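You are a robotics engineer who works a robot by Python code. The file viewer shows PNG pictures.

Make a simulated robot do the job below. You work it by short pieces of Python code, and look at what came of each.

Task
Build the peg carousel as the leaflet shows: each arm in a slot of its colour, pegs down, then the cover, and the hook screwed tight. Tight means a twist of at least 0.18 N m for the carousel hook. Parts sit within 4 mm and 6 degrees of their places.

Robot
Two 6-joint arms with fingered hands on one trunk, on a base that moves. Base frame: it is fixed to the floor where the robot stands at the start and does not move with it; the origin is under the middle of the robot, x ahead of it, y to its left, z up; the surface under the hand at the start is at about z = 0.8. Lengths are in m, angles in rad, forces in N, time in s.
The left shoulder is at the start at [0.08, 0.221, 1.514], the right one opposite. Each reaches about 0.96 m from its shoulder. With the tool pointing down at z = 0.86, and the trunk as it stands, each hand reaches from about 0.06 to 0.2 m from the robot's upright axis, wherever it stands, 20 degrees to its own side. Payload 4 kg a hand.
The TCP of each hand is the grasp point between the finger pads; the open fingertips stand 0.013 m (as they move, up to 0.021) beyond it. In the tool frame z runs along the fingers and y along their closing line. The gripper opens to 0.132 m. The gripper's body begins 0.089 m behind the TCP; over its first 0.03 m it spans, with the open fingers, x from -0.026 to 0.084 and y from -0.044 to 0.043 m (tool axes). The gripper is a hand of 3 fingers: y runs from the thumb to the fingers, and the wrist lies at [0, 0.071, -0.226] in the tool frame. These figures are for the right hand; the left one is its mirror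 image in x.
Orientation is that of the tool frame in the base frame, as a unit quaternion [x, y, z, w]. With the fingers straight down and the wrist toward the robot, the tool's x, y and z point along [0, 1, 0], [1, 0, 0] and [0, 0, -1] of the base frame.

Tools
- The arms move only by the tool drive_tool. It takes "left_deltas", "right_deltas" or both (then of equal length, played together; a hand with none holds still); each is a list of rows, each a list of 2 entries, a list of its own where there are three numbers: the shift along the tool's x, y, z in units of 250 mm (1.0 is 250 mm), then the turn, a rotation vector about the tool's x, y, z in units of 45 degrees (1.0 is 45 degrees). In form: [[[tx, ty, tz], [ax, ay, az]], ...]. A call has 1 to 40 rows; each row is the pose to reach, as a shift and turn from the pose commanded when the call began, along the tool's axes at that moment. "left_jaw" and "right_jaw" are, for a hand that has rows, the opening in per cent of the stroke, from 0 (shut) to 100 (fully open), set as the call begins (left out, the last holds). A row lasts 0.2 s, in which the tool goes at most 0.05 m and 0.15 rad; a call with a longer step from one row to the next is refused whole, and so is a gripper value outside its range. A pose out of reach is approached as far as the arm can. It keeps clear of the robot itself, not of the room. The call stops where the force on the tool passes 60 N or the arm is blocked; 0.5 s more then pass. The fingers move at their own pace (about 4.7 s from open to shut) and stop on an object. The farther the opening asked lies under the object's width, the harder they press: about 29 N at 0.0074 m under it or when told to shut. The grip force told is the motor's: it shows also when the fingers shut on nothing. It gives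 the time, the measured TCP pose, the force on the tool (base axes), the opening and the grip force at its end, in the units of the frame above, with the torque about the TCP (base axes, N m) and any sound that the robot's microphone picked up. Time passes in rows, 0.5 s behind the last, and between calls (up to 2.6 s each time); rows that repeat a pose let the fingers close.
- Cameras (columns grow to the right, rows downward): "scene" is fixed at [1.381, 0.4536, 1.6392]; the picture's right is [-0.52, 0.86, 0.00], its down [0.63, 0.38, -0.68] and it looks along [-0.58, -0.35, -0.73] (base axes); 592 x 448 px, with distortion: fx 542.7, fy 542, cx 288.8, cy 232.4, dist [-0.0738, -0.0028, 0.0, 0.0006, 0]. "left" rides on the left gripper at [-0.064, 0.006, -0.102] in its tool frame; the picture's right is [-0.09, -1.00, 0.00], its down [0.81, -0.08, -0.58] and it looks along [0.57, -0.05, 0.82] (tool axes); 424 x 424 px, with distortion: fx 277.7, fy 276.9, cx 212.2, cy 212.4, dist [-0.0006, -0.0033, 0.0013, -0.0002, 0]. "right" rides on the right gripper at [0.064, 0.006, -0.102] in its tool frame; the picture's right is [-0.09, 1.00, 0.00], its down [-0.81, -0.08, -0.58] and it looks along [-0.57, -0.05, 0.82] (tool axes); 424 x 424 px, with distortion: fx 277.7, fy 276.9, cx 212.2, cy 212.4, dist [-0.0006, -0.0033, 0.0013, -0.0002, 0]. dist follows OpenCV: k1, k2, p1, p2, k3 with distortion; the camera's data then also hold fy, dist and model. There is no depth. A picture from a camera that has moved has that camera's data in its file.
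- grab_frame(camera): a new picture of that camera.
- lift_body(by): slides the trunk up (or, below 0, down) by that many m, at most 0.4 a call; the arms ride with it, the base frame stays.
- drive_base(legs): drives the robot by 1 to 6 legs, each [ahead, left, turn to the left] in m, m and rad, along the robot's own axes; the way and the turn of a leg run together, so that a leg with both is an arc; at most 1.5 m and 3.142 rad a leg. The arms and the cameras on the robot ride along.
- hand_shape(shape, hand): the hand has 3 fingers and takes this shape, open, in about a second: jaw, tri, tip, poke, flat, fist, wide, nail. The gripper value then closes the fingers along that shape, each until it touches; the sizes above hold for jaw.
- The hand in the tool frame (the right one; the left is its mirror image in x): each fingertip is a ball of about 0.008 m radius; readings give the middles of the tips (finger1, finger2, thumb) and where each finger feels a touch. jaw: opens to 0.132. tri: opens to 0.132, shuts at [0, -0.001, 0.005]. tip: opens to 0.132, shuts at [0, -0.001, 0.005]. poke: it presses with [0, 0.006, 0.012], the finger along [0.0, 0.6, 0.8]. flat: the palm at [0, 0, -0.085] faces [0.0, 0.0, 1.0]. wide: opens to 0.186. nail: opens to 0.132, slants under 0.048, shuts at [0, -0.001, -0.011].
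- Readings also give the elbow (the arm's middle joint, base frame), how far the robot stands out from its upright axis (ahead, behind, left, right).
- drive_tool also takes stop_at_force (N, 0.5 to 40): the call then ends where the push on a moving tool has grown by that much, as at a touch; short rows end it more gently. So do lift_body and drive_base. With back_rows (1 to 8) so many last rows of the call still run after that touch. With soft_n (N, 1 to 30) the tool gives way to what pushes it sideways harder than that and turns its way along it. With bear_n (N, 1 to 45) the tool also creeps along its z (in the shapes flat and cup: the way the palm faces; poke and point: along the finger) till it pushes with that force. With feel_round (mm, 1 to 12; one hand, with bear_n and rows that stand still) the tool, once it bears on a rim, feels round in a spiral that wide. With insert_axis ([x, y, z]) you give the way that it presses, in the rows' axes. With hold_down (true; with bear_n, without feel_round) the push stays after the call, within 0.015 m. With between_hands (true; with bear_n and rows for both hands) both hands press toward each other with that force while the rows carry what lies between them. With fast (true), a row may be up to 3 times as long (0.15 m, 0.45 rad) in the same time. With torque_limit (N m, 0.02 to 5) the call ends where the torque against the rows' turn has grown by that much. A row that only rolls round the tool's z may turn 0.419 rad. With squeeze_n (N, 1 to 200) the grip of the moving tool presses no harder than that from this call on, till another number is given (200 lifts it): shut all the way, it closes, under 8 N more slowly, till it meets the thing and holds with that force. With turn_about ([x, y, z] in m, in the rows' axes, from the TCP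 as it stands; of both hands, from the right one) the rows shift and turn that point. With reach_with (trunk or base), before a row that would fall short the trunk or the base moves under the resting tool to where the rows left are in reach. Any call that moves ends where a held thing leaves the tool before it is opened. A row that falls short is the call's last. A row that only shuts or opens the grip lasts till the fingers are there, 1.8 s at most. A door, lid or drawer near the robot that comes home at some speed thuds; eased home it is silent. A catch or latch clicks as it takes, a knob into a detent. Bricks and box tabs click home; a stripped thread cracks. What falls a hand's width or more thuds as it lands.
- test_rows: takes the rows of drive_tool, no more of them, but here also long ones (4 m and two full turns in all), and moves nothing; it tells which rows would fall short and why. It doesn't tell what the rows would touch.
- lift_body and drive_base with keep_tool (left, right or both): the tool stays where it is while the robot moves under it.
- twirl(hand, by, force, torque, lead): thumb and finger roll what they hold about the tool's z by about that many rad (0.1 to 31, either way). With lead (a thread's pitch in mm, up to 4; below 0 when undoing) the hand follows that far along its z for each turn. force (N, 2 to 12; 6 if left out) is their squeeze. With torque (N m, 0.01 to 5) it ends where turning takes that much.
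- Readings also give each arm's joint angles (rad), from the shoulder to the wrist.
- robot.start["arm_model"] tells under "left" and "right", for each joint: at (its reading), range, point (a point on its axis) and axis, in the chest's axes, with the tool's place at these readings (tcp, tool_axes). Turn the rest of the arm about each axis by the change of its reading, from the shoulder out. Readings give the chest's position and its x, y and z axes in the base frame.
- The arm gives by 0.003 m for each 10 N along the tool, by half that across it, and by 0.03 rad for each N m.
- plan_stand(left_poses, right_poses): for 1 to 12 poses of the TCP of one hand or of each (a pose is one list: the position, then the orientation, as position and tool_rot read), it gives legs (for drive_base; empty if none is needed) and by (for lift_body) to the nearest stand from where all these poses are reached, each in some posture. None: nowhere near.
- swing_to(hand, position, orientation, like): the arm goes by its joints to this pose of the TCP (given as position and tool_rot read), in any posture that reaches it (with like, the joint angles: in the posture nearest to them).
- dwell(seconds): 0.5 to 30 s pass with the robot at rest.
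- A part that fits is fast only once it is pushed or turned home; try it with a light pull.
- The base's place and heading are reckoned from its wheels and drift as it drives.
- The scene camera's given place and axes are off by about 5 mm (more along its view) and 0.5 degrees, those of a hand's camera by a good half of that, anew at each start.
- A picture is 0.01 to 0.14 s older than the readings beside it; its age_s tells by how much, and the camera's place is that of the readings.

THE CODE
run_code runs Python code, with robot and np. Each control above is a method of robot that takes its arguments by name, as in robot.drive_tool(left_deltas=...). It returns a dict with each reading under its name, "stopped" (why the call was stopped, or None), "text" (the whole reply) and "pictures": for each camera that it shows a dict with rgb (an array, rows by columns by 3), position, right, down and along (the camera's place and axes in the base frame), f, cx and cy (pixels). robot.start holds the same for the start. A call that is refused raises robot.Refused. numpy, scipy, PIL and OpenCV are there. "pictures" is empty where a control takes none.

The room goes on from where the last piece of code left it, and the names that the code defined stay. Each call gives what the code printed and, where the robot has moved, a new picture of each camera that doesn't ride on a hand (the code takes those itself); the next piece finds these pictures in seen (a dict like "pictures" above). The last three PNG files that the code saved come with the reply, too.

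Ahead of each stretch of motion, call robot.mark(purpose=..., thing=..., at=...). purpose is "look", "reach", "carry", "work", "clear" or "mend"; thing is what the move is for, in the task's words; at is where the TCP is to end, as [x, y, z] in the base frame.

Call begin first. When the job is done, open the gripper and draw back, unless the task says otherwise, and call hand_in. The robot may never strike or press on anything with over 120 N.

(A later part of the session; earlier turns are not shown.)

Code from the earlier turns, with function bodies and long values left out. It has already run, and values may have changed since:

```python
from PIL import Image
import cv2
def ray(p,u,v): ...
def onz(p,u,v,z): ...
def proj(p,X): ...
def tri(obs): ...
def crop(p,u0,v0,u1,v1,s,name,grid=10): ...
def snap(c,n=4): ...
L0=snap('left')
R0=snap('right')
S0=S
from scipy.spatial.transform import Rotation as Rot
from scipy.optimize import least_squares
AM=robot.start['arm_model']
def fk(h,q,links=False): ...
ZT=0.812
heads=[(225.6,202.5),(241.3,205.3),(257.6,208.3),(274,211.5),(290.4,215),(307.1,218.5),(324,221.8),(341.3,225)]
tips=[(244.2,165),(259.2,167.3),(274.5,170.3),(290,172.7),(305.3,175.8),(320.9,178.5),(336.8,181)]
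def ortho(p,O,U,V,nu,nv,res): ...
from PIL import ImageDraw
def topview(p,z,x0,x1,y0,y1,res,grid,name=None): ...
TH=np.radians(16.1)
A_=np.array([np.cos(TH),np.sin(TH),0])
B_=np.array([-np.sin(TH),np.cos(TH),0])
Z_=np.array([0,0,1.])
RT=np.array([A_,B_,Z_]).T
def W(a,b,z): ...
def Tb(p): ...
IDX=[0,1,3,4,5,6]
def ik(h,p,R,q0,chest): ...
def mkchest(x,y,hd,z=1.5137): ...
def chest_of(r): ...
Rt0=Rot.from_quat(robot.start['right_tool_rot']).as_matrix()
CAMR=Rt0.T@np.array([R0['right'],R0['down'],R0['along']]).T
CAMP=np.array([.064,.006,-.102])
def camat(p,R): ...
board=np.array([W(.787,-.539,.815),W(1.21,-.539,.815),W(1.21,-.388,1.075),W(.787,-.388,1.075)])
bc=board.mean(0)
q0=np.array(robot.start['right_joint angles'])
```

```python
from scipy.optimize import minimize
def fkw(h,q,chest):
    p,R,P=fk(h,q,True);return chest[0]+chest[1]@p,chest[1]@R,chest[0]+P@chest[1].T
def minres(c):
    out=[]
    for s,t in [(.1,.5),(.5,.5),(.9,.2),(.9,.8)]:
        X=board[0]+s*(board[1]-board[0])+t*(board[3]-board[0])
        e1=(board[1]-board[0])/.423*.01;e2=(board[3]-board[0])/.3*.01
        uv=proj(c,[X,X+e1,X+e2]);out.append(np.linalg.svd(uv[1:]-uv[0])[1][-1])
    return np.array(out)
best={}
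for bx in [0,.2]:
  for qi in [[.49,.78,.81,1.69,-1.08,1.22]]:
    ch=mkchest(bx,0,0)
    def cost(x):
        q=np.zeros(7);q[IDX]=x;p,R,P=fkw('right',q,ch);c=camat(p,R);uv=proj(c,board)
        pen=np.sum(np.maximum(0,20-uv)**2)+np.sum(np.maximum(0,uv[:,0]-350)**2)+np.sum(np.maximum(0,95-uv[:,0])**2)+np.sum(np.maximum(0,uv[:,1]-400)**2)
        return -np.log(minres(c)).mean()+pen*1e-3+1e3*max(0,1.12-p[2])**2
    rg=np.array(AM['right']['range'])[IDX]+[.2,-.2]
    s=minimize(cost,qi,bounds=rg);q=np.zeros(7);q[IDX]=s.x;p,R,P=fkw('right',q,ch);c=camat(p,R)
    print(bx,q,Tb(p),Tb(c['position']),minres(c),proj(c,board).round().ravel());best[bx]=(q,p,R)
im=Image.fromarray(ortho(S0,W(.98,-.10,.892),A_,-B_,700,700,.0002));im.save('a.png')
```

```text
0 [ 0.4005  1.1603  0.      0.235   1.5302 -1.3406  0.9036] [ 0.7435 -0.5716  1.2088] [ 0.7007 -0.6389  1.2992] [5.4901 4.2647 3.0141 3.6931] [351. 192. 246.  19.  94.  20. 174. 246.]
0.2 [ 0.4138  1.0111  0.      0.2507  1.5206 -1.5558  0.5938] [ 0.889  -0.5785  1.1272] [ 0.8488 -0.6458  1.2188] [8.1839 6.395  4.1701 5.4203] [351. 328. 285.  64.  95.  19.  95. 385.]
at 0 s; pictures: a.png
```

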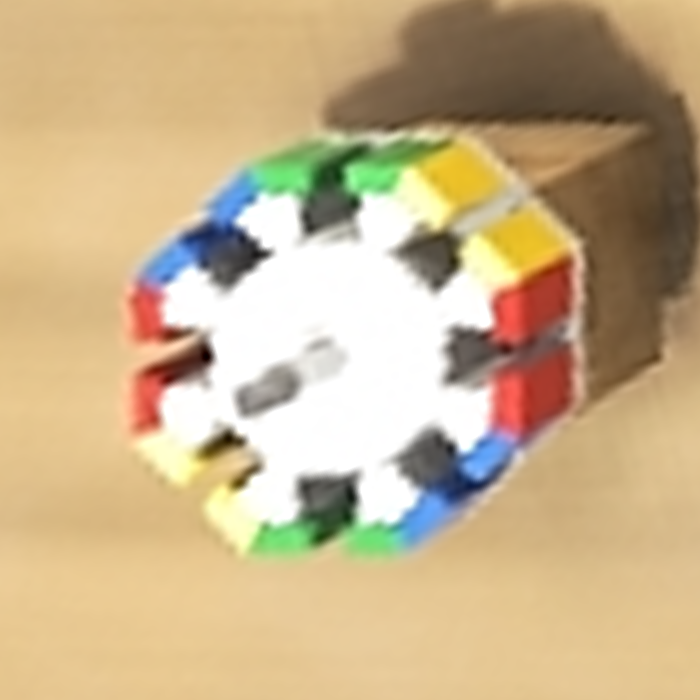

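```python
from scipy.spatial.transform import Slerp
st=dict(robot.start)
def upd(r):
    for k,v in r.items():
        if k!='pictures': st[k]=v
    return r
def pose(h='right'): return np.array(st[h+'_position'],float),Rot.from_quat(st[h+'_tool_rot']).as_matrix()
def rows_of(poses,p0,R0_):
    return [[(R0_.T@(p-p0)/.25).tolist(),(Rot.from_matrix(R0_.T@R).as_rotvec()/(np.pi/4)).tolist()] for p,R in poses]
def timed(fn,vmax=.04,wmax=.135,acc=.34,N=400,vfn=None):
    "sample a path fn(s), s in 0..1, into rows with easing"
    ss=np.linspace(0,1,N+1);P=[fn(s) for s in ss]
    c=np.array([max(np.linalg.norm(P[i+1][0]-P[i][0])/(vfn(P[i][0]) if vfn else vmax),Rot.from_matrix(P[i][1].T@P[i+1][1]).magnitude()/wmax,1e-9) for i in range(N)])
    C=np.r_[0,np.cumsum(c)];L=C[-1]
    n=1
    while True:
        v=np.array([min(1,acc*(i+1),acc*(n-i)) for i in range(n)])
        if v.sum()>=L: break
        n+=1
    return [fn(np.interp(x,C,ss)) for x in np.cumsum(v)/v.sum()*L]
def bez(pts,s):
    P=np.array(pts,float)
    while len(P)>1: P=P[:-1]*(1-s)+P[1:]*s
    return P[0]
def sm(s,a=0,b=1):
    t=np.clip((s-a)/(b-a),0,1);return t*t*(3-2*t)
def slerp(Ra,Rb,t): return Ra@Rot.from_rotvec(t*Rot.from_matrix(Ra.T@Rb).as_rotvec()).as_matrix()
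def dboard(X):
    e1=board[1]-board[0];e2=board[3]-board[0];d=X-board[0]
    s=np.clip(d@e1/(e1@e1),0,1);t=np.clip(d@e2/(e2@e2),0,1)
    return np.linalg.norm(d-s*e1-t*e2)
def spheres(p,R,P,op=.132):
    o=op/2+.008
    L=[([0,o,0],.022),([0,-o,0],.015),([0,max(o,.05),-.05],.03),([0,-max(o*.8,.03),-.05],.025),([0,0,-.11],.055),([.07,.006,-.11],.03),([0,.026,-.172],.05),([0,.071,-.226],.07)]
    out=[(p+R@np.array(x),r) for x,r in L]
    out+=[(P[3]+(P[5]-P[3])*t,.06) for t in np.linspace(0,.9,7)]
    return out
def check(poses,h='right',q=None,ch=None,op=.132):
    q=np.array(st[h+'_joint angles']) if q is None else q;ch=ch or chest_of(st);dm=9;mm=9;em=0;dq=0
    for p,R in poses:
        q2,e,m=ik(h,p,R,q,ch);dq=max(dq,np.abs(q2-q).max());q=q2
        _,_,P=fkw(h,q,ch);dm=min(dm,min(dboard(x)-r for x,r in spheres(p,R,P,op)));mm=min(mm,m);em=max(em,e)
    return dict(n=len(poses),board=round(dm,3),margin=round(mm,2),err=round(em,4),dq=round(dq,2),q=q.round(2))
def show(r=None,h='right'):
    p,R=pose(h);Rt=RT.T@R
    print('t',st['clock'],'stop',st['stopped'],'| tab',Tb(p),'yaw',round(np.degrees(np.arctan2(Rt[1,0],Rt[0,0])),2),'z',Rt[:,2].round(3),'F',st[h+'_force'],'T',st[h+'_torque'],'open',st[h+'_opening'],'grip',st[h+'_grip_force'])
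p0,Ra=pose();q,p1,Rb=best[0]
ps=timed(lambda s:(bez([p0,p0+[0.03,-.05,.17],p1],s),slerp(Ra,Rb,s)))
print(check(ps));print(robot.test_rows(right_deltas=rows_of(ps,p0,Ra))['text'])
def Rdown(yaw):
    x=W(np.cos(np.radians(yaw)),np.sin(np.radians(yaw)),0);z=-Z_;return np.array([x,np.cross(z,x),z]).T
for sa,sb,cz in [(.85,.27,1.5137),(.85,.27,1.57),(.85,.33,1.55),(.85,.38,1.5137)]:
    hd=TH-np.radians(45);c=W(sa,sb,0)-Rot.from_euler('z',hd).apply([.078,-.221,0]);ch=mkchest(c[0],c[1],hd,cz)
    print('shoulder',sa,sb,cz,'centre',Tb(c))
    for b in [-.04,-.28]:
        for z in [.865,.95]: print(' rack',b,z,*[np.round(x,2) for x in ik('right',W(.67,b,z),Rdown(0),[.9,.8,0,.6,0,-1.9,0],ch)])
    for sg in [1,-1]:
        q=np.array([.5,.8,0,.6,0,-1.9,0])
        for yaw in range(0,181,15):
            y=np.radians(sg*yaw);q,e,m=ik('right',W(1.046-.075*np.cos(y),-.171-.075*np.sin(y),.915),Rdown(sg*yaw),q,ch)
            if yaw%45==0: print(' hub',sg*yaw,q.round(2),round(e,3),round(m,2))
```

```text
{'n': 18, 'board': np.float64(0.114), 'margin': np.float64(0.0), 'err': np.float64(0.0196), 'dq': np.float64(0.23), 'q': array([ 0.4 ,  1.22,  0.  ,  0.12,  1.55, -1.34,  0.84])}
right hand would fall short: row 2, 3, 4, 5, 6, 7, 8, 9, 10, 11, 12, 13, 14, 15, 16, 17, 18 (row 2: joint 5 at its end (1 is at the shoulder); short by 0.016 m and 0.087 rad; another posture of the arm reaches the last pose; with reach_with the robot looks for a place from which the rows are in reach)
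right fingertips at the last pose, as now bent (base frame): [[0.873, -0.404, 1.168], [0.855, -0.393, 1.156], [0.878, -0.283, 1.254]]
shoulder 0.85 0.27 1.5137 centre [0.9511 0.4814 0.    ]
 rack -0.04 0.865 [ 1.25  0.11  0.    1.34 -0.33 -2.01 -0.54] 0.11 0.0
 rack -0.04 0.95 [ 1.3   0.    0.    1.61 -0.37 -2.01 -0.65] 0.3 0.0
 rack -0.28 0.865 [ 1.07  0.88  0.    0.21 -0.19 -1.7  -0.25] 0.13 0.18
 rack -0.28 0.95 [ 1.07  0.98  0.    0.21 -0.19 -1.86 -0.28] 0.02 0.15
 hub 0 [ 0.55  0.58  0.    0.73  0.17 -2.01  0.26] 0.154 0.0
 hub 45 [ 0.45  0.64  0.    0.73 -0.31 -2.01 -0.49] 0.028 0.0
 hub 90 [ 0.31  0.62  0.    0.8  -0.62 -1.74 -1.1 ] 0.0 0.26
 hub 135 [ 0.19  0.44  0.    1.09 -0.69 -1.42 -1.7 ] 0.0 0.59
 hub 180 [ 0.15  0.2   0.    1.43 -0.44 -1.09 -2.41] 0.0 0.59
 hub 0 [ 0.55  0.58  0.    0.73  0.17 -2.01  0.26] 0.154 0.0
 hub -45 [ 0.58  0.17  0.    1.47  0.63 -1.99  1.16] 0.0 0.01
 hub -90 [ 0.46  0.01  0.    1.67  0.66 -1.45  1.9 ] 0.0 0.56
 hub -135 [ 0.25  0.02  0.    1.66  0.19 -1.01  2.84] 0.0 0.16
 hub -180 [ 0.49  0.11  0.    1.43  0.28 -0.79  3.  ] 0.506 0.0
shoulder 0.85 0.27 1.57 centre [0.9511 0.4814 0.    ]
 rack -0.04 0.865 [ 1.23  0.16  0.    1.18 -0.31 -1.97 -0.47] 0.0 0.04
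 rack -0.04 0.95 [ 1.27  0.08  0.    1.42 -0.35 -2.01 -0.57] 0.17 0.0
 rack -0.28 0.865 [ 1.07  0.82  0.    0.21 -0.19 -1.59 -0.24] 0.21 0.18
 rack -0.28 0.95 [ 1.07  0.92  0.    0.21 -0.19 -1.75 -0.26] 0.09 0.18
 hub 0 [ 0.55  0.47  0.    0.85  0.16 -2.01  0.25] 0.018 0.0
 hub 45 [ 0.45  0.76  0.    0.34 -0.29 -1.75 -0.4 ] 0.0 0.26
 hub 90 [ 0.31  0.83  0.    0.21 -0.62 -1.44 -0.89] 0.003 0.18
 hub 135 [ 0.19  0.88  0.    0.03 -0.86 -1.01 -1.26] 0.084 0.0
 hub 180 [ 0.14  0.83  0.    0.03 -0.89 -0.56 -1.8 ] 0.247 0.0
 hub 0 [ 0.55  0.47  0.    0.85  0.16 -2.01  0.25] 0.018 0.0
 hub -45 [ 0.58  0.19  0.    1.28  0.59 -1.85  1.05] 0.0 0.15
 hub -90 [ 0.46  0.02  0.    1.49  0.68 -1.32  1.79] 0.0 0.69
 hub -135 [ 0.26  0.03  0.    1.48  0.22 -0.85  2.8 ] 0.0 0.2
 hub -180 [ 0.48  0.17  0.    1.17  0.33 -0.59  3.  ] 0.471 0.0
shoulder 0.85 0.33 1.55 centre [0.9511 0.5414 0.    ]
 rack -0.04 0.865 [ 1.18  0.31  0.    1.03 -0.28 -1.99 -0.42] 0.0 0.02
 rack -0.04 0.95 [ 1.2   0.29  0.    1.17 -0.3  -2.01 -0.5 ] 0.2 0.0
 rack -0.28 0.865 [ 1.05  0.87  0.    0.21 -0.17 -1.6  -0.22] 0.3 0.18
 rack -0.28 0.95 [ 1.05  0.97  0.    0.21 -0.17 -1.76 -0.24] 0.19 0.18
 hub 0 [ 0.58  0.72  0.    0.5   0.14 -1.9   0.21] 0.0 0.1
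 hub 45 [ 0.48  0.89  0.    0.21 -0.3  -1.69 -0.42] 0.084 0.18
 hub 90 [ 0.36  0.89  0.    0.21 -0.63 -1.42 -0.94] 0.087 0.18
 hub 135 [ 0.25  0.94  0.    0.03 -0.85 -0.98 -1.33] 0.009 0.0
 hub 180 [ 0.22  0.89  0.    0.03 -0.8  -0.53 -1.96] 0.179 0.0
 hub 0 [ 0.58  0.72  0.    0.5   0.14 -1.9   0.21] 0.0 0.1
 hub -45 [ 0.6   0.36  0.    1.1   0.58 -1.86  1.02] 0.0 0.15
 hub -90 [ 0.5   0.17  0.    1.37  0.68 -1.37  1.77] 0.0 0.64
 hub -135 [ 0.32  0.17  0.    1.36  0.27 -0.89  2.72] 0.0 0.28
 hub -180 [ 0.48  0.4   0.    0.9   0.32 -0.57  3.  ] 0.446 0.0
shoulder 0.85 0.38 1.5137 centre [0.9511 0.5914 0.    ]
 rack -0.04 0.865 [ 1.14  0.46  0.    0.9  -0.25 -2.01 -0.39] 0.02 0.0
 rack -0.04 0.95 [ 1.15  0.66  0.    0.65 -0.26 -2.01 -0.41] 0.23 0.0
 rack -0.28 0.865 [ 1.03  0.94  0.    0.21 -0.16 -1.64 -0.21] 0.35 0.18
 rack -0.28 0.95 [ 1.03  1.04  0.    0.21 -0.16 -1.78 -0.23] 0.26 0.18
 hub 0 [ 0.6   0.93  0.    0.21  0.12 -1.81  0.18] 0.035 0.18
 hub 45 [ 0.5   0.96  0.    0.21 -0.32 -1.72 -0.46] 0.139 0.18
 hub 90 [ 0.39  0.96  0.    0.21 -0.64 -1.43 -0.99] 0.138 0.18
 hub 135 [ 0.29  0.93  0.    0.21 -0.79 -1.05 -1.49] 0.028 0.18
 hub 180 [ 0.27  0.97  0.    0.03 -0.69 -0.55 -2.12] 0.141 0.0
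 hub 0 [ 0.6   0.93  0.    0.21  0.12 -1.81  0.18] 0.035 0.18
 hub -45 [ 0.62  0.97  0.    0.03  0.55 -1.54  0.78] 0.122 0.0
 hub -90 [ 0.54  0.93  0.    0.03  0.82 -1.1   1.38] 0.261 0.0
 hub -135 [ 0.38  0.93  0.    0.03  0.56 -0.5   2.34] 0.278 0.0
 hub -180 [ 0.45  0.92  0.    0.03  0.38 -0.26  3.  ] 0.38 0.0
at 0 s; pictures: scene
```

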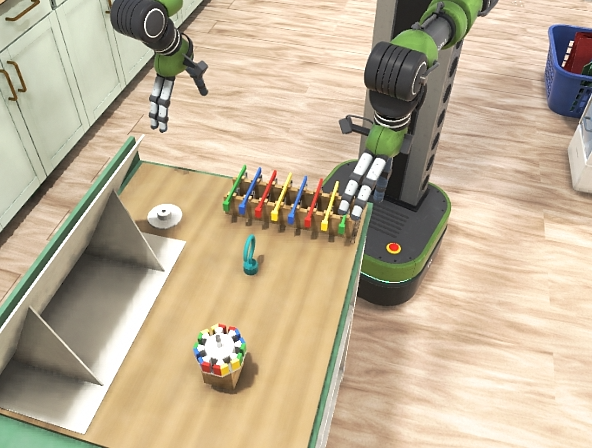

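```python
def jpath(qs,h='right',ch=None):
    ch=ch or chest_of(st);p0,Ra=pose(h);qs=[np.array(st[h+'_joint angles'])]+[np.array(q) for q in qs]
    pf,Rf,_=fkw(h,qs[0],ch);dp=p0-pf;dR=Rot.from_matrix(Ra@Rf.T).as_rotvec()
    def fn(s):
        p,R,_=fkw(h,bez(qs,s),ch);return p+dp*(1-s),Rot.from_matrix(Rot.from_rotvec(dR*(1-s)).as_matrix()@R).as_matrix()
    return fn
def go(ps,h='right',jaw=None,base=None,test=True,**kw):
    p0,Ra=base or pose(h);rows=rows_of(ps,p0,Ra)
    if test:
        t=robot.test_rows(**{h+'_deltas':rows})['text']
        if 'fall short' in t: print(t);raise RuntimeError('short')
    a={h+'_deltas':rows}
    if jaw is not None: a[h+'_jaw']=jaw
    r=upd(robot.drive_tool(**a,**kw));show(h=h);return r
qL=np.array([0.42,1.13,0,0.30,1.53,-1.36,0.88])
ps=timed(jpath([[.15,1.05,0,.36,.4,-1.55,.2],qL]))
print(check(ps));t=robot.test_rows(right_deltas=rows_of(ps,*pose()));print(t['text'])
robot.mark(purpose='look',thing='leaflet',at=ps[-1][0].tolist())
r=go(ps);print(r['text']);print(ps[-1][0])
R1=snap('right');Image.fromarray(R1['rgb']).resize((1272,1272),Image.BICUBIC).rotate(-90).save('a.png')
e1=(board[1]-board[0])/np.linalg.norm(board[1]-board[0]);e2=(board[3]-board[0])/np.linalg.norm(board[3]-board[0])
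Image.fromarray(ortho(R1,board[3]-e1*.03+e2*.03,e1,-e2,1200,900,.0004)).save('b.png')
```

```text
{'n': 19, 'board': np.float64(0.072), 'margin': np.float64(0.09), 'err': np.float64(0.0098), 'dq': np.float64(0.14), 'q': array([ 0.42,  1.13,  0.  ,  0.3 ,  1.53, -1.36,  0.88])}
every row is in reach
right fingertips at the last pose, as now bent (base frame): [[0.874, -0.419, 1.171], [0.857, -0.408, 1.159], [0.875, -0.295, 1.255]]
t 4.6 stop None | tab [ 0.7366 -0.5853  1.2107] yaw -49.31 z [ 0.783  0.184 -0.594] F [-0.4, 0.0, 0.1] T [-0.02, 0.0, 0.01] open 0.1318 grip 0.0
clock: 4.6
left_position: [0.7288, 0.2195, 0.988]
left_tool_rot: [0.686, 0.685, 0.174, 0.174]
left_force: [-0.3, 0.4, -0.1]
left_torque: [0.0, -0.03, -0.01]
left_opening: 0.1318
left_grip_force: 0.0
left_shape: jaw
left_fingertips: [[-0.0116, 0.074, 0.0047], [0.0121, 0.073, 0.0048], [-0.0003, -0.0747, 0.0037]]
left_joint angles: [0.0, 0.641, 0.0, 1.0, 0.0, -1.836, 0.0]
left_elbow: [0.3306, 0.2241, 1.2383]
right_position: [0.87, -0.3581, 1.2107]
right_tool_rot: [0.88, -0.151, 0.35, -0.284]
right_force: [-0.4, 0.0, 0.1]
right_torque: [-0.02, 0.0, 0.01]
right_opening: 0.1318
right_grip_force: 0.0
right_shape: jaw
right_fingertips: [[0.0117, 0.0739, 0.0049], [-0.0126, 0.074, 0.0054], [0.0001, -0.0751, 0.0045]]
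right_joint angles: [0.424, 1.028, 0.0, 0.515, 1.511, -1.37, 0.99]
right_elbow: [0.391, -0.3602, 1.3536]
right joints allow a turn about the tool's z of: [1.396, -0.175]
trunk travel left (down, up): [-0.767, 0.073]
robot x, y, heading: [0.001, -0.0001, 0.001]
stands out: [0.892, 0.29, 0.291, 0.558]
chest position: [0.0063, -0.0016, 1.515]
chest axes: [[1.0, 0.0, -0.0039], [0.0, 1.0, 0.0007], [0.0039, -0.0007, 1.0]]
[ 0.8715 -0.3564  1.2108]
at 5 s; pictures: scene, a.png, b.png
```

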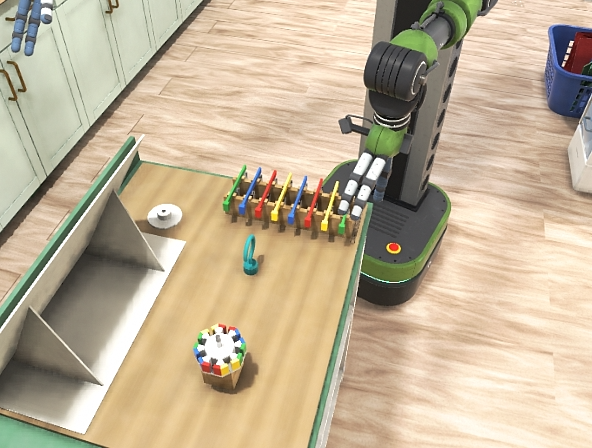

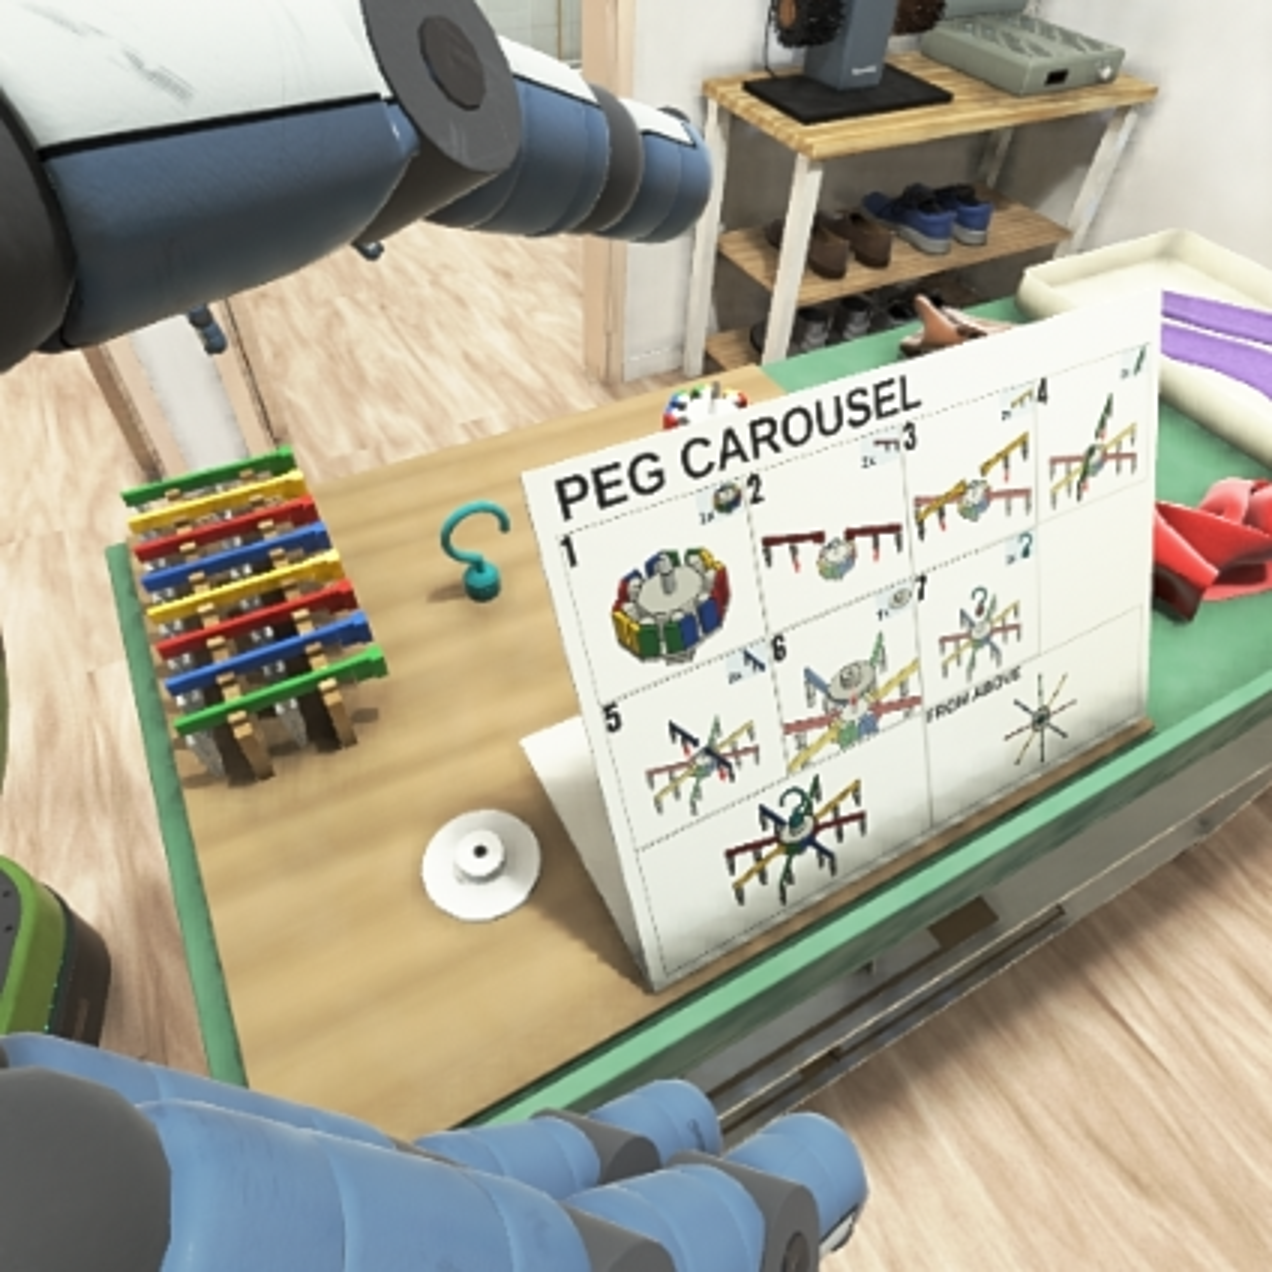

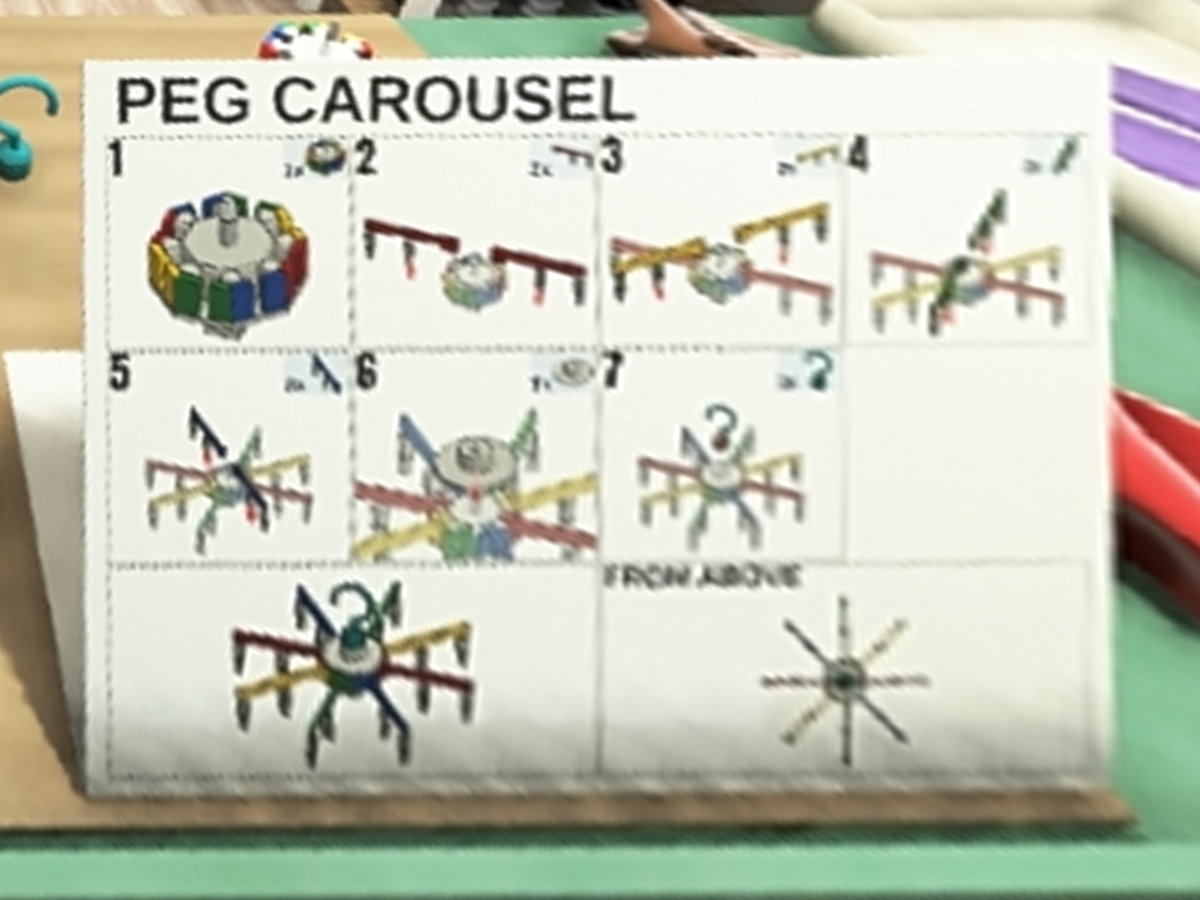

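```python
p,R=pose();print(R.T@(R1['position']-p),Rot.from_matrix((R@CAMR).T@np.array([R1['right'],R1['down'],R1['along']]).T).as_rotvec())
pf,Rf,_=fkw('right',st['right_joint angles'],chest_of(st));print('fk-read',pf-p,Rot.from_matrix(Rf.T@R).as_rotvec())
pf,Rf,_=fkw('right',robot.start['right_joint angles'],chest_of(robot.start));print('fk-read start',pf-robot.start['right_position'])
print(st['right_tool_rot'],type(st['right_position']))
g=robot.grab_frame(camera='right');print(g.keys())
Rl=Rot.from_quat(robot.start['left_tool_rot']).as_matrix();print(Rl.T@(L0['position']-robot.start['left_position']))
crop(R1,140,285,275,395,8,'a.png');crop(R1,115,160,215,290,8,'b.png');crop(R1,260,235,320,295,12,'c.png')
```

```text
[ 0.0645  0.0054 -0.1035] [ 0.0045  0.0038 -0.0011]
fk-read [-0.0046  0.      0.005 ] [-0.0006 -0.0056  0.0015]
fk-read start [-0.0043  0.0014  0.0018]
[0.88, -0.151, 0.35, -0.284] <class 'list'>
dict_keys(['stopped', 'text', 'taken', 'pictures'])
[-0.0634  0.0049 -0.1004]
at 5 s; pictures: a.png, b.png, c.png
```

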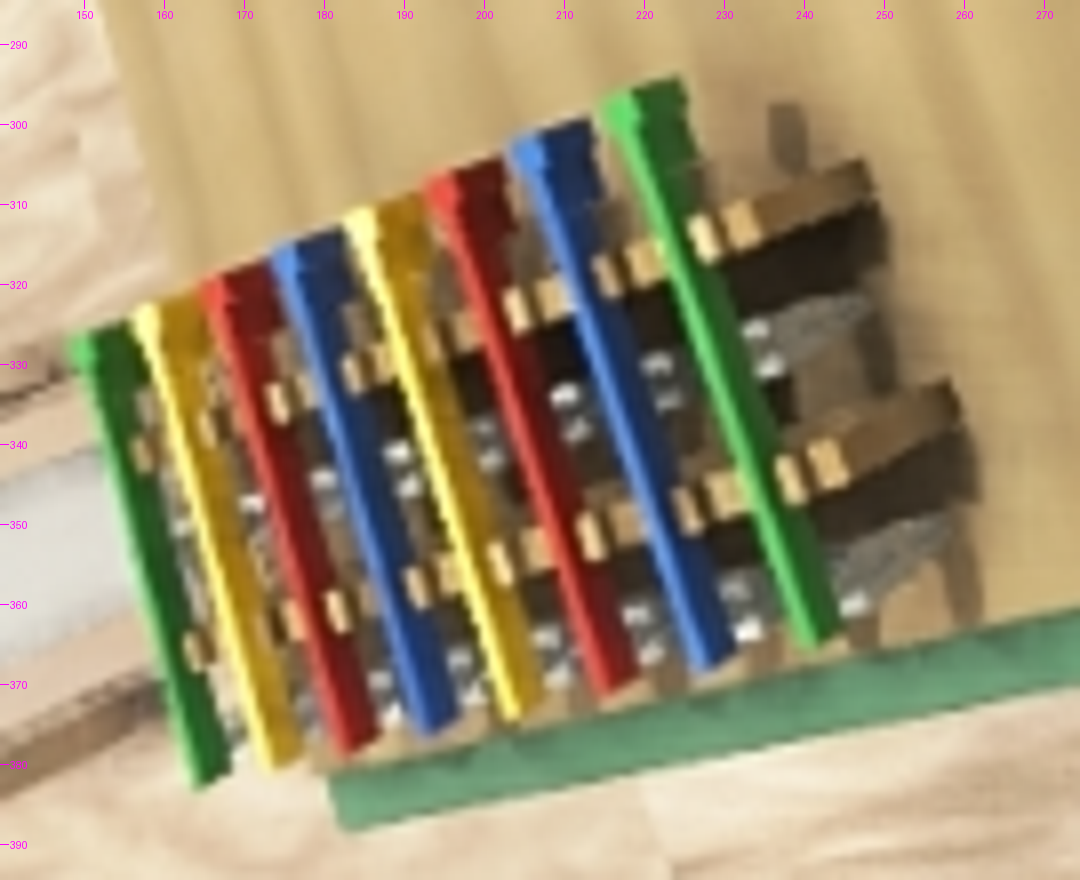

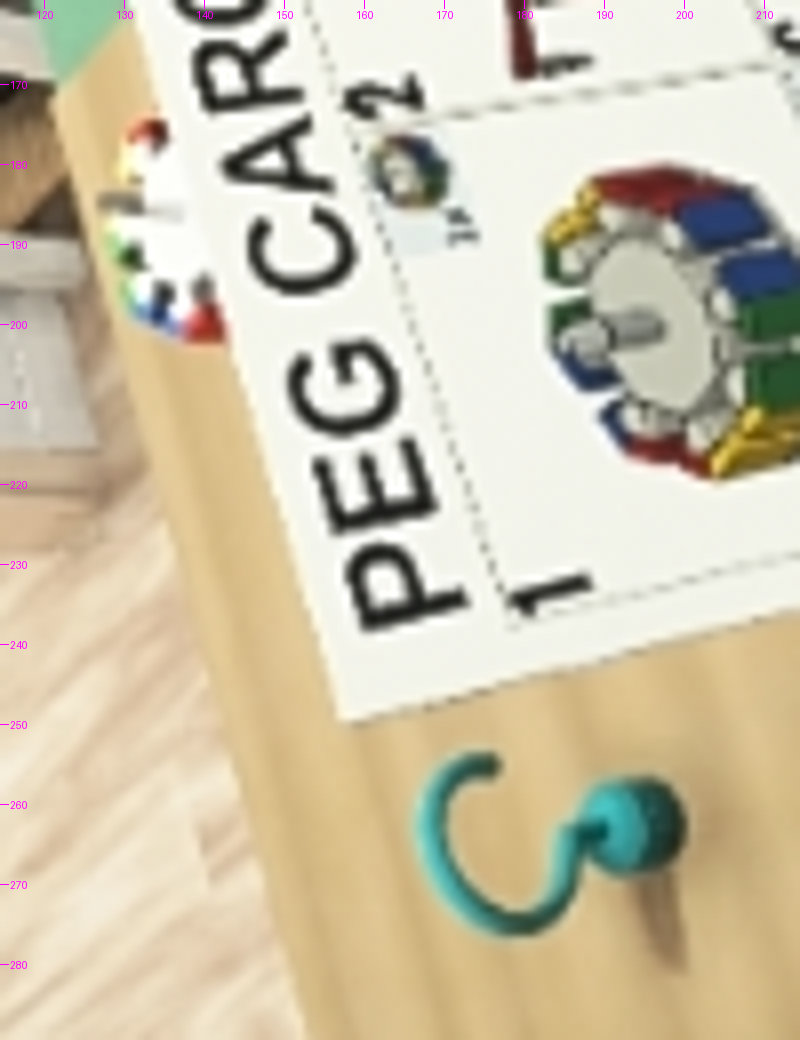

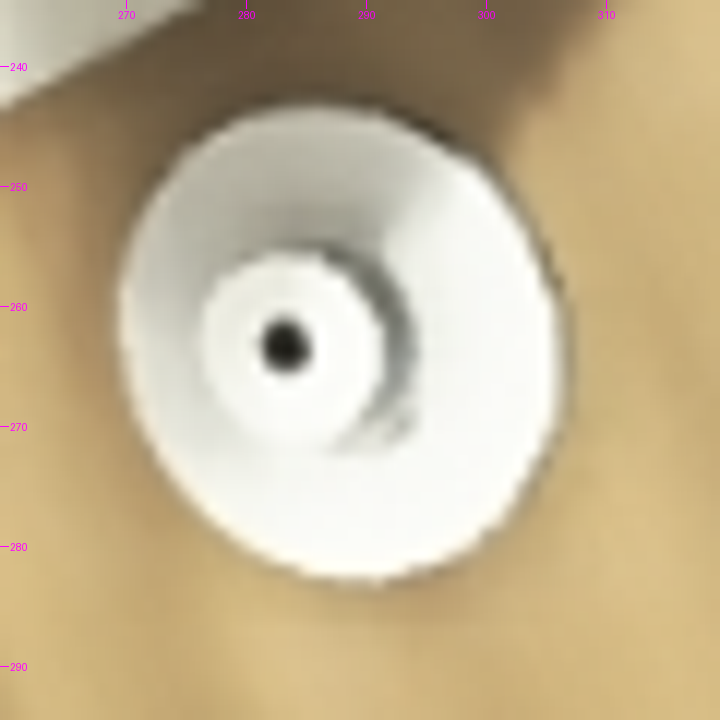

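```python
def T(n,obs):
    X,e=tri(obs);print(n,Tb(X),e);return X
T('cover',[(S0,163.2,210.5),(R0,408.1,21.8),(R1,283.2,263.3)])
T('bolt',[(S0,217.3,336),(R1,128,184.5)])
T('head0',[(S0,*heads[0]),(R1,217,298.8)])
T('head2',[(S0,*heads[2]),(R1,195,308.5)])
T('head7',[(S0,*heads[7]),(R1,150,328.5),(L0,360.2,56)])
T('tip0',[(S0,*tips[0]),(R1,241,365.2)])
T('hooktop',[(S0,249.5,238),(R1,168,263)])
T('hookbase',[(S0,250,263),(R1,189.5,263.3)])
T('leafcorner',[(S0,143,134.5),(R1,156.7,250)])
def ang_about(k,u,v):
    u=u-k*(k@u);v=v-k*(k@v);return np.arctan2(k@np.cross(u,v),u@v)
def rot(a,th):
    K=np.array([[0,-a[2],a[1]],[a[2],0,-a[0]],[-a[1],a[0],0]]);return np.eye(3)+np.sin(th)*K+(1-np.cos(th))*K@K
pz,Rz,Pz=fk('right',np.zeros(7),True)
AX=[]
for i in range(7):
    q=np.zeros(7);q[i]=.1;AX.append(Rot.from_matrix(fk('right',q)[1]@Rz.T).as_rotvec()/.1)
print(Pz,np.array(AX),Rz)
```

```text
cover [ 0.736  -0.4131  0.8327] [array([1.5, 0.5]), array([2.6, 3.7]), array([0.2, 0.3])]
bolt [ 1.0488 -0.1681  0.9274] [array([ 0.9, -0.5]), array([ 0.2, -0.6])]
head0 [ 0.7227 -0.2761  0.8798] [array([ 0.2, -0.2]), array([ 0.1, -0.3])]
head2 [ 0.7222 -0.209   0.8794] [array([0., 0.]), array([-0.,  0.])]
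head7 [ 0.7188 -0.0359  0.8753] [array([ 1.7, -0.1]), array([0.5, 1.1]), array([-6.7, -4.5])]
tip0 [ 0.6008 -0.2773  0.879 ] [array([ 0.1, -0.1]), array([ 0.1, -0.1])]
hooktop [ 0.8278 -0.1934  0.904 ] [array([-1.5,  1.4]), array([-0.8,  1.6])]
hookbase [ 0.8257 -0.1927  0.8355] [array([ 0.6, -0.5]), array([ 0.3, -0.6])]
leafcorner [ 0.7917 -0.3837  1.0793] [array([ 0.4, -0.3]), array([ 0.3, -0.7])]
[[ 0.0737 -0.2208  0.1041]
 [ 0.0741 -0.2208  0.0004]
 [ 0.0746 -0.2208 -0.112 ]
 [ 0.1135 -0.2208 -0.3744]
 [ 0.076  -0.2208 -0.484 ]
 [ 0.0769 -0.2208 -0.7166]
 [ 0.0771 -0.2208 -0.7866]] [[ 0.0039  0.     -1.    ]
 [ 0.     -1.     -0.    ]
 [-0.      0.      0.    ]
 [ 0.     -1.     -0.    ]
 [ 0.0039 -0.0001 -1.    ]
 [ 0.     -1.      0.0001]
 [ 0.0038 -0.0001 -1.    ]] [[ 0.      0.7636  0.6457]
 [ 1.      0.0001 -0.0001]
 [-0.0001  0.6457 -0.7636]]
at 5 s; pictures: none, as the robot has not moved
```

```python
RTOOL0=Rot.from_euler('y',.0039).as_matrix()@Rz
WOFF=np.array([0,.0708,-.2256]);L1=np.hypot(.038,.375);L2=np.hypot(.038,.342);A1=np.arctan2(.038,.375);A2=np.arctan2(-.038,.342)
def aik(p,R,Sh,hd,flip=False):
    "Sh shoulder position, hd heading; returns q (None if too far)"
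    w=p+R@WOFF-Sh;az=np.arctan2(w[1],w[0]);r=np.hypot(w[0],w[1]);D=np.hypot(r,w[2])
    if D>L1+L2: return None,D
    ph=np.arctan2(r,-w[2]);u=ph-np.arccos((L1*L1+D*D-L2*L2)/(2*L1*D));f=ph+np.arccos((L2*L2+D*D-L1*L1)/(2*L2*D))
    q2=u-A1;q4=f-A2-q2;q1=(hd-az+np.pi)%(2*np.pi)-np.pi
    M=(rot(Z_,az)@rot(np.array([0,-1.,0]),q2+q4)).T@R@RTOOL0.T
    be=np.arccos(np.clip(M[2,2],-1,1));al=np.arctan2(M[1,2],M[0,2]);ga=np.arctan2(M[2,1],-M[2,0])
    if flip: be=-be;al=(al+2*np.pi)%(2*np.pi)-np.pi;ga=(ga+2*np.pi)%(2*np.pi)-np.pi
    return np.array([q1,q2,0,q4,-al,-be,-ga]),D
def shoulder():
    c=chest_of(st);return c[0]+c[1]@[.0741,-.2208,.0004],np.arctan2(c[1][1,0],c[1][0,0])
print(aik(*pose(),*shoulder()),st['right_joint angles'])
def Rg(yaw,tilt=0,lean=0): return Rdown(yaw)@rot(np.array([0,1.,0]),np.radians(tilt))@rot(np.array([-1.,0,0]),np.radians(lean))
def marg(p,R,Sh,hd=TH-np.pi/2):
    q,D=aik(p,R,Sh,hd)
    if q is None: return (.719-D)*10
    return min((.719-D)*10,2.0-abs(q[5]),3.0-abs(q[6]))
HUB=np.array([1.048,-.169]);ARMB=np.linspace(-.2765,-.036,8)
def tasks(tilt):
    Ts={}
    for i in [0,3,7]: Ts[f'r{i}']=[(W(.675,ARMB[i],z),Rg(0,tilt)) for z in (.872,.95)]
    for y in range(-135,181,45):
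        Ts[f'h{y}']=[(W(*(HUB-.078*np.array([np.cos(np.radians(y)),np.sin(np.radians(y))])),z),Rg(y,tilt)) for z in (.885,.93)]
    return Ts
res=[]
for tilt in [0]:
  Ts=tasks(tilt)
  for sa in np.arange(.5,1.3,.025):
    for sb in np.arange(.1,.42,.02):
      for sz in [1.51,1.55,1.58]:
        Sh=W(sa,sb,sz);m={k:min(marg(p,R,Sh) for p,R in v) for k,v in Ts.items()}
        res.append((min(m.values()),tilt,round(sa,3),round(sb,3),sz,m))
res.sort(key=lambda x:-x[0])
for x in res[:15]: print(np.round(x[:5],3),{k:round(float(v),2) for k,v in x[5].items()})
```

```text
(array([ 0.4212,  1.0961,  0.    ,  0.3641,  1.5263, -1.3653,  0.9113]), np.float64(0.7189369542552223)) [0.424, 1.028, 0.0, 0.515, 1.511, -1.37, 0.99]
[-0.184  0.     0.85   0.18   1.58 ] {'r0': -0.17, 'r3': -0.18, 'r7': -0.18, 'h-135': -0.02, 'h-90': 0.73, 'h-45': 0.13, 'h0': -0.17, 'h45': -0.08, 'h90': 0.2, 'h135': 0.55, 'h180': 0.79}
[-0.194  0.     0.85   0.16   1.58 ] {'r0': -0.08, 'r3': -0.19, 'r7': -0.16, 'h-135': -0.08, 'h-90': 0.76, 'h-45': 0.13, 'h0': -0.18, 'h45': -0.11, 'h90': 0.17, 'h135': 0.52, 'h180': 0.83}
[-0.199  0.     0.875  0.16   1.58 ] {'r0': -0.09, 'r3': -0.17, 'r7': -0.14, 'h-135': 0.01, 'h-90': 0.71, 'h-45': 0.09, 'h0': -0.2, 'h45': -0.11, 'h90': 0.18, 'h135': 0.54, 'h180': 0.78}
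[-0.201  0.     0.85   0.14   1.58 ] {'r0': -0.12, 'r3': -0.2, 'r7': -0.14, 'h-135': -0.14, 'h-90': 0.79, 'h-45': 0.15, 'h0': -0.19, 'h45': -0.14, 'h90': 0.14, 'h135': 0.49, 'h180': 0.86}
[-0.203  0.     0.85   0.1    1.58 ] {'r0': -0.17, 'r3': -0.2, 'r7': -0.09, 'h-135': 0.0, 'h-90': 0.85, 'h-45': 0.18, 'h0': -0.19, 'h45': -0.18, 'h90': 0.08, 'h135': 0.43, 'h180': 0.84}
[-0.204  0.     0.85   0.12   1.58 ] {'r0': -0.14, 'r3': -0.2, 'r7': -0.12, 'h-135': -0.07, 'h-90': 0.82, 'h-45': 0.16, 'h0': -0.19, 'h45': -0.16, 'h90': 0.11, 'h135': 0.46, 'h180': 0.86}
[-0.206  0.     0.825  0.18   1.58 ] {'r0': -0.11, 'r3': -0.21, 'r7': -0.2, 'h-135': -0.1, 'h-90': 0.77, 'h-45': 0.17, 'h0': -0.15, 'h45': -0.08, 'h90': 0.2, 'h135': 0.46, 'h180': 0.84}
[-0.207  0.     0.875  0.14   1.58 ] {'r0': -0.09, 'r3': -0.18, 'r7': -0.12, 'h-135': -0.05, 'h-90': 0.74, 'h-45': 0.1, 'h0': -0.21, 'h45': -0.13, 'h90': 0.15, 'h135': 0.51, 'h180': 0.82}
[-0.21   0.     0.875  0.12   1.58 ] {'r0': -0.12, 'r3': -0.18, 'r7': -0.1, 'h-135': -0.12, 'h-90': 0.77, 'h-45': 0.12, 'h0': -0.21, 'h45': -0.15, 'h90': 0.12, 'h135': 0.48, 'h180': 0.86}
[-0.211  0.     0.875  0.1    1.58 ] {'r0': -0.14, 'r3': -0.18, 'r7': -0.07, 'h-135': -0.08, 'h-90': 0.81, 'h-45': 0.13, 'h0': -0.21, 'h45': -0.17, 'h90': 0.1, 'h135': 0.45, 'h180': 0.86}
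[-0.212  0.     0.9    0.16   1.58 ] {'r0': -0.16, 'r3': -0.14, 'r7': -0.11, 'h-135': 0.11, 'h-90': 0.66, 'h-45': 0.05, 'h0': -0.21, 'h45': -0.1, 'h90': 0.19, 'h135': 0.56, 'h180': 0.73}
[-0.217  0.     0.825  0.16   1.58 ] {'r0': -0.11, 'r3': -0.22, 'r7': -0.19, 'h-135': -0.13, 'h-90': 0.8, 'h-45': 0.18, 'h0': -0.16, 'h45': -0.11, 'h90': 0.17, 'h135': 0.51, 'h180': 0.87}
[-0.219  0.     0.9    0.14   1.58 ] {'r0': -0.06, 'r3': -0.15, 'r7': -0.09, 'h-135': 0.05, 'h-90': 0.68, 'h-45': 0.06, 'h0': -0.22, 'h45': -0.12, 'h90': 0.17, 'h135': 0.53, 'h180': 0.77}
[-0.223  0.     0.9    0.12   1.58 ] {'r0': -0.09, 'r3': -0.15, 'r7': -0.07, 'h-135': -0.02, 'h-90': 0.71, 'h-45': 0.07, 'h0': -0.22, 'h45': -0.14, 'h90': 0.14, 'h135': 0.51, 'h180': 0.81}
[-0.224  0.     0.825  0.14   1.58 ] {'r0': -0.14, 'r3': -0.22, 'r7': -0.17, 'h-135': -0.07, 'h-90': 0.83, 'h-45': 0.19, 'h0': -0.17, 'h45': -0.14, 'h90': 0.13, 'h135': 0.48, 'h180': 0.87}
at 5 s; pictures: none, as the robot has not moved
```

```python
def margv(p,R,SH):
    w=p+R@WOFF-SH;az=np.arctan2(w[...,1],w[...,0]);r=np.hypot(w[...,0],w[...,1]);D=np.hypot(r,w[...,2]);Dc=np.minimum(D-.002,L1+L2-1e-6)
    f=np.arctan2(r,-w[...,2])+np.arccos((L2*L2+Dc*Dc-L1*L1)/(2*L2*Dc))-A2
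    ez=np.stack([-np.sin(f)*np.cos(az),-np.sin(f)*np.sin(az),np.cos(f)],-1)
    row=ez@(R@RTOOL0.T)
    be=np.arccos(np.clip(row[...,2],-1,1));ga=np.arctan2(row[...,1],-row[...,0])
    return np.minimum(np.minimum((.721-D)*6,2.0-be),3.0-np.abs(ga))
SA=np.arange(.45,1.35,.02);SB=np.arange(.08,.45,.01);SZ=np.arange(1.30,1.586,.015)
SH=np.array([[[W(a,b,z) for z in SZ] for b in SB] for a in SA])
def u2(y): return np.array([np.cos(np.radians(y)),np.sin(np.radians(y))])
def mrack(i,fl,t,rg=.078): return np.min([margv(W(.753-rg,ARMB[i],z),Rg(fl,t),SH) for z in (.872,.895)],0)
def mhub(y,fl,t,rg=.078): return np.min([margv(W(*(HUB-rg*u2(y)),z),Rg(y+fl,t),SH) for z in (.888,.917)],0)
cols={'red':([2,5],[0,180]),'yel':([3,6],[45,-135]),'grn':([0,7],[90,-90]),'blu':([1,4],[-45,135])}
def search(opts,samez):
    tot=None;det={}
    for c,(I,Y) in cols.items():
        def pair(i,y):
            if samez: return np.max([np.minimum(mrack(i,*o),mhub(y,*o)) for o in opts],0)
            return np.max([np.minimum(mrack(i,*o).max(-1,keepdims=True),mhub(y,*o).max(-1,keepdims=True)) for o in opts],0)
        m=np.maximum(np.minimum(pair(I[0],Y[0]),pair(I[1],Y[1])),np.minimum(pair(I[0],Y[1]),pair(I[1],Y[0])));det[c]=m
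        tot=m if tot is None else np.minimum(tot,m)
    for k in np.argsort(-tot.ravel())[:3]:
        ix=np.unravel_index(k,tot.shape);print('  ',round(tot[ix],3),round(SA[ix[0]],2),round(SB[ix[1]],2),round(SZ[ix[2]],3) if samez else '',{c:round(float(m[ix]),2) for c,m in det.items()})
for name,opts in [('plain',[(0,0)]),('flip only',[(180,0)]),('tilts',[(0,t) for t in (-15,0,15,30)]),('flip tilts',[(180,t) for t in (-30,-15,0,15,30)]),('both',[(0,0),(180,0)]),('all',[(f,t) for f in (0,180) for t in (-15,0,15,30)])]:
    for sz in (True,False):
        print(name,sz);search(opts,sz)
```

```text
plain True
   -0.086 0.79 0.16 1.585 {'red': -0.09, 'yel': -0.08, 'grn': -0.06, 'blu': -0.08}
   -0.086 0.79 0.17 1.585 {'red': -0.09, 'yel': -0.08, 'grn': -0.07, 'blu': -0.08}
   -0.088 0.79 0.18 1.585 {'red': -0.09, 'yel': -0.09, 'grn': -0.07, 'blu': -0.08}
plain False
   -0.041 0.85 0.25  {'red': -0.04, 'yel': -0.03, 'grn': -0.04, 'blu': 0.01}
   -0.045 0.91 0.27  {'red': -0.04, 'yel': 0.02, 'grn': -0.05, 'blu': -0.04}
   -0.046 0.87 0.26  {'red': -0.04, 'yel': 0.0, 'grn': -0.05, 'blu': -0.02}
flip only True
   -0.029 0.75 0.16 1.585 {'red': -0.01, 'yel': -0.03, 'grn': -0.02, 'blu': 0.07}
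   -0.034 0.73 0.14 1.585 {'red': -0.01, 'yel': -0.02, 'grn': -0.03, 'blu': 0.09}
   -0.038 0.77 0.18 1.585 {'red': -0.02, 'yel': -0.04, 'grn': 0.01, 'blu': 0.05}
flip only False
   0.026 1.13 0.3  {'red': 0.03, 'yel': 0.06, 'grn': 0.07, 'blu': 0.05}
   0.026 0.81 0.25  {'red': 0.03, 'yel': 0.03, 'grn': 0.1, 'blu': 0.21}
   0.025 1.11 0.3  {'red': 0.02, 'yel': 0.04, 'grn': 0.14, 'blu': 0.06}
tilts True
   -0.044 0.81 0.17 1.585 {'red': -0.04, 'yel': -0.03, 'grn': -0.02, 'blu': -0.04}
   -0.048 0.81 0.16 1.585 {'red': -0.05, 'yel': -0.03, 'grn': -0.01, 'blu': -0.04}
   -0.051 0.81 0.15 1.585 {'red': -0.05, 'yel': -0.05, 'grn': -0.0, 'blu': -0.04}
tilts False
   -0.014 0.85 0.26  {'red': -0.0, 'yel': 0.01, 'grn': -0.01, 'blu': 0.01}
   -0.017 0.85 0.24  {'red': -0.02, 'yel': 0.0, 'grn': -0.01, 'blu': 0.03}
   -0.019 0.85 0.27  {'red': 0.01, 'yel': 0.02, 'grn': -0.02, 'blu': 0.01}
flip tilts True
   0.04 0.71 0.14 1.585 {'red': 0.14, 'yel': 0.04, 'grn': 0.06, 'blu': 0.38}
   0.029 0.73 0.17 1.585 {'red': 0.08, 'yel': 0.03, 'grn': 0.1, 'blu': 0.32}
   0.027 0.69 0.12 1.585 {'red': 0.15, 'yel': 0.03, 'grn': 0.04, 'blu': 0.39}
flip tilts False
   0.044 0.89 0.29  {'red': 0.06, 'yel': 0.04, 'grn': 0.35, 'blu': 0.36}
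   0.04 0.71 0.14  {'red': 0.26, 'yel': 0.04, 'grn': 0.06, 'blu': 0.44}
   0.04 0.85 0.28  {'red': 0.06, 'yel': 0.04, 'grn': 0.32, 'blu': 0.29}
both True
   0.224 1.05 0.08 1.585 {'red': 0.23, 'yel': 0.25, 'grn': 0.26, 'blu': 0.22}
   0.221 1.05 0.09 1.585 {'red': 0.23, 'yel': 0.24, 'grn': 0.23, 'blu': 0.22}
   0.214 1.07 0.09 1.57 {'red': 0.22, 'yel': 0.23, 'grn': 0.23, 'blu': 0.21}
both False
   0.224 1.05 0.08  {'red': 0.23, 'yel': 0.25, 'grn': 0.32, 'blu': 0.22}
   0.221 1.05 0.09  {'red': 0.23, 'yel': 0.24, 'grn': 0.32, 'blu': 0.22}
   0.214 1.07 0.09  {'red': 0.24, 'yel': 0.27, 'grn': 0.32, 'blu': 0.21}
all True
   0.305 1.15 0.08 1.525 {'red': 0.32, 'yel': 0.31, 'grn': 0.33, 'blu': 0.3}
   0.289 1.15 0.09 1.525 {'red': 0.31, 'yel': 0.32, 'grn': 0.34, 'blu': 0.29}
   0.282 1.13 0.08 1.54 {'red': 0.28, 'yel': 0.35, 'grn': 0.4, 'blu': 0.31}
all False
   0.309 1.13 0.08  {'red': 0.35, 'yel': 0.39, 'grn': 0.49, 'blu': 0.31}
   0.305 1.15 0.08  {'red': 0.34, 'yel': 0.38, 'grn': 0.44, 'blu': 0.3}
   0.302 1.13 0.09  {'red': 0.33, 'yel': 0.38, 'grn': 0.5, 'blu': 0.3}
at 5 s; pictures: none, as the robot has not moved
```

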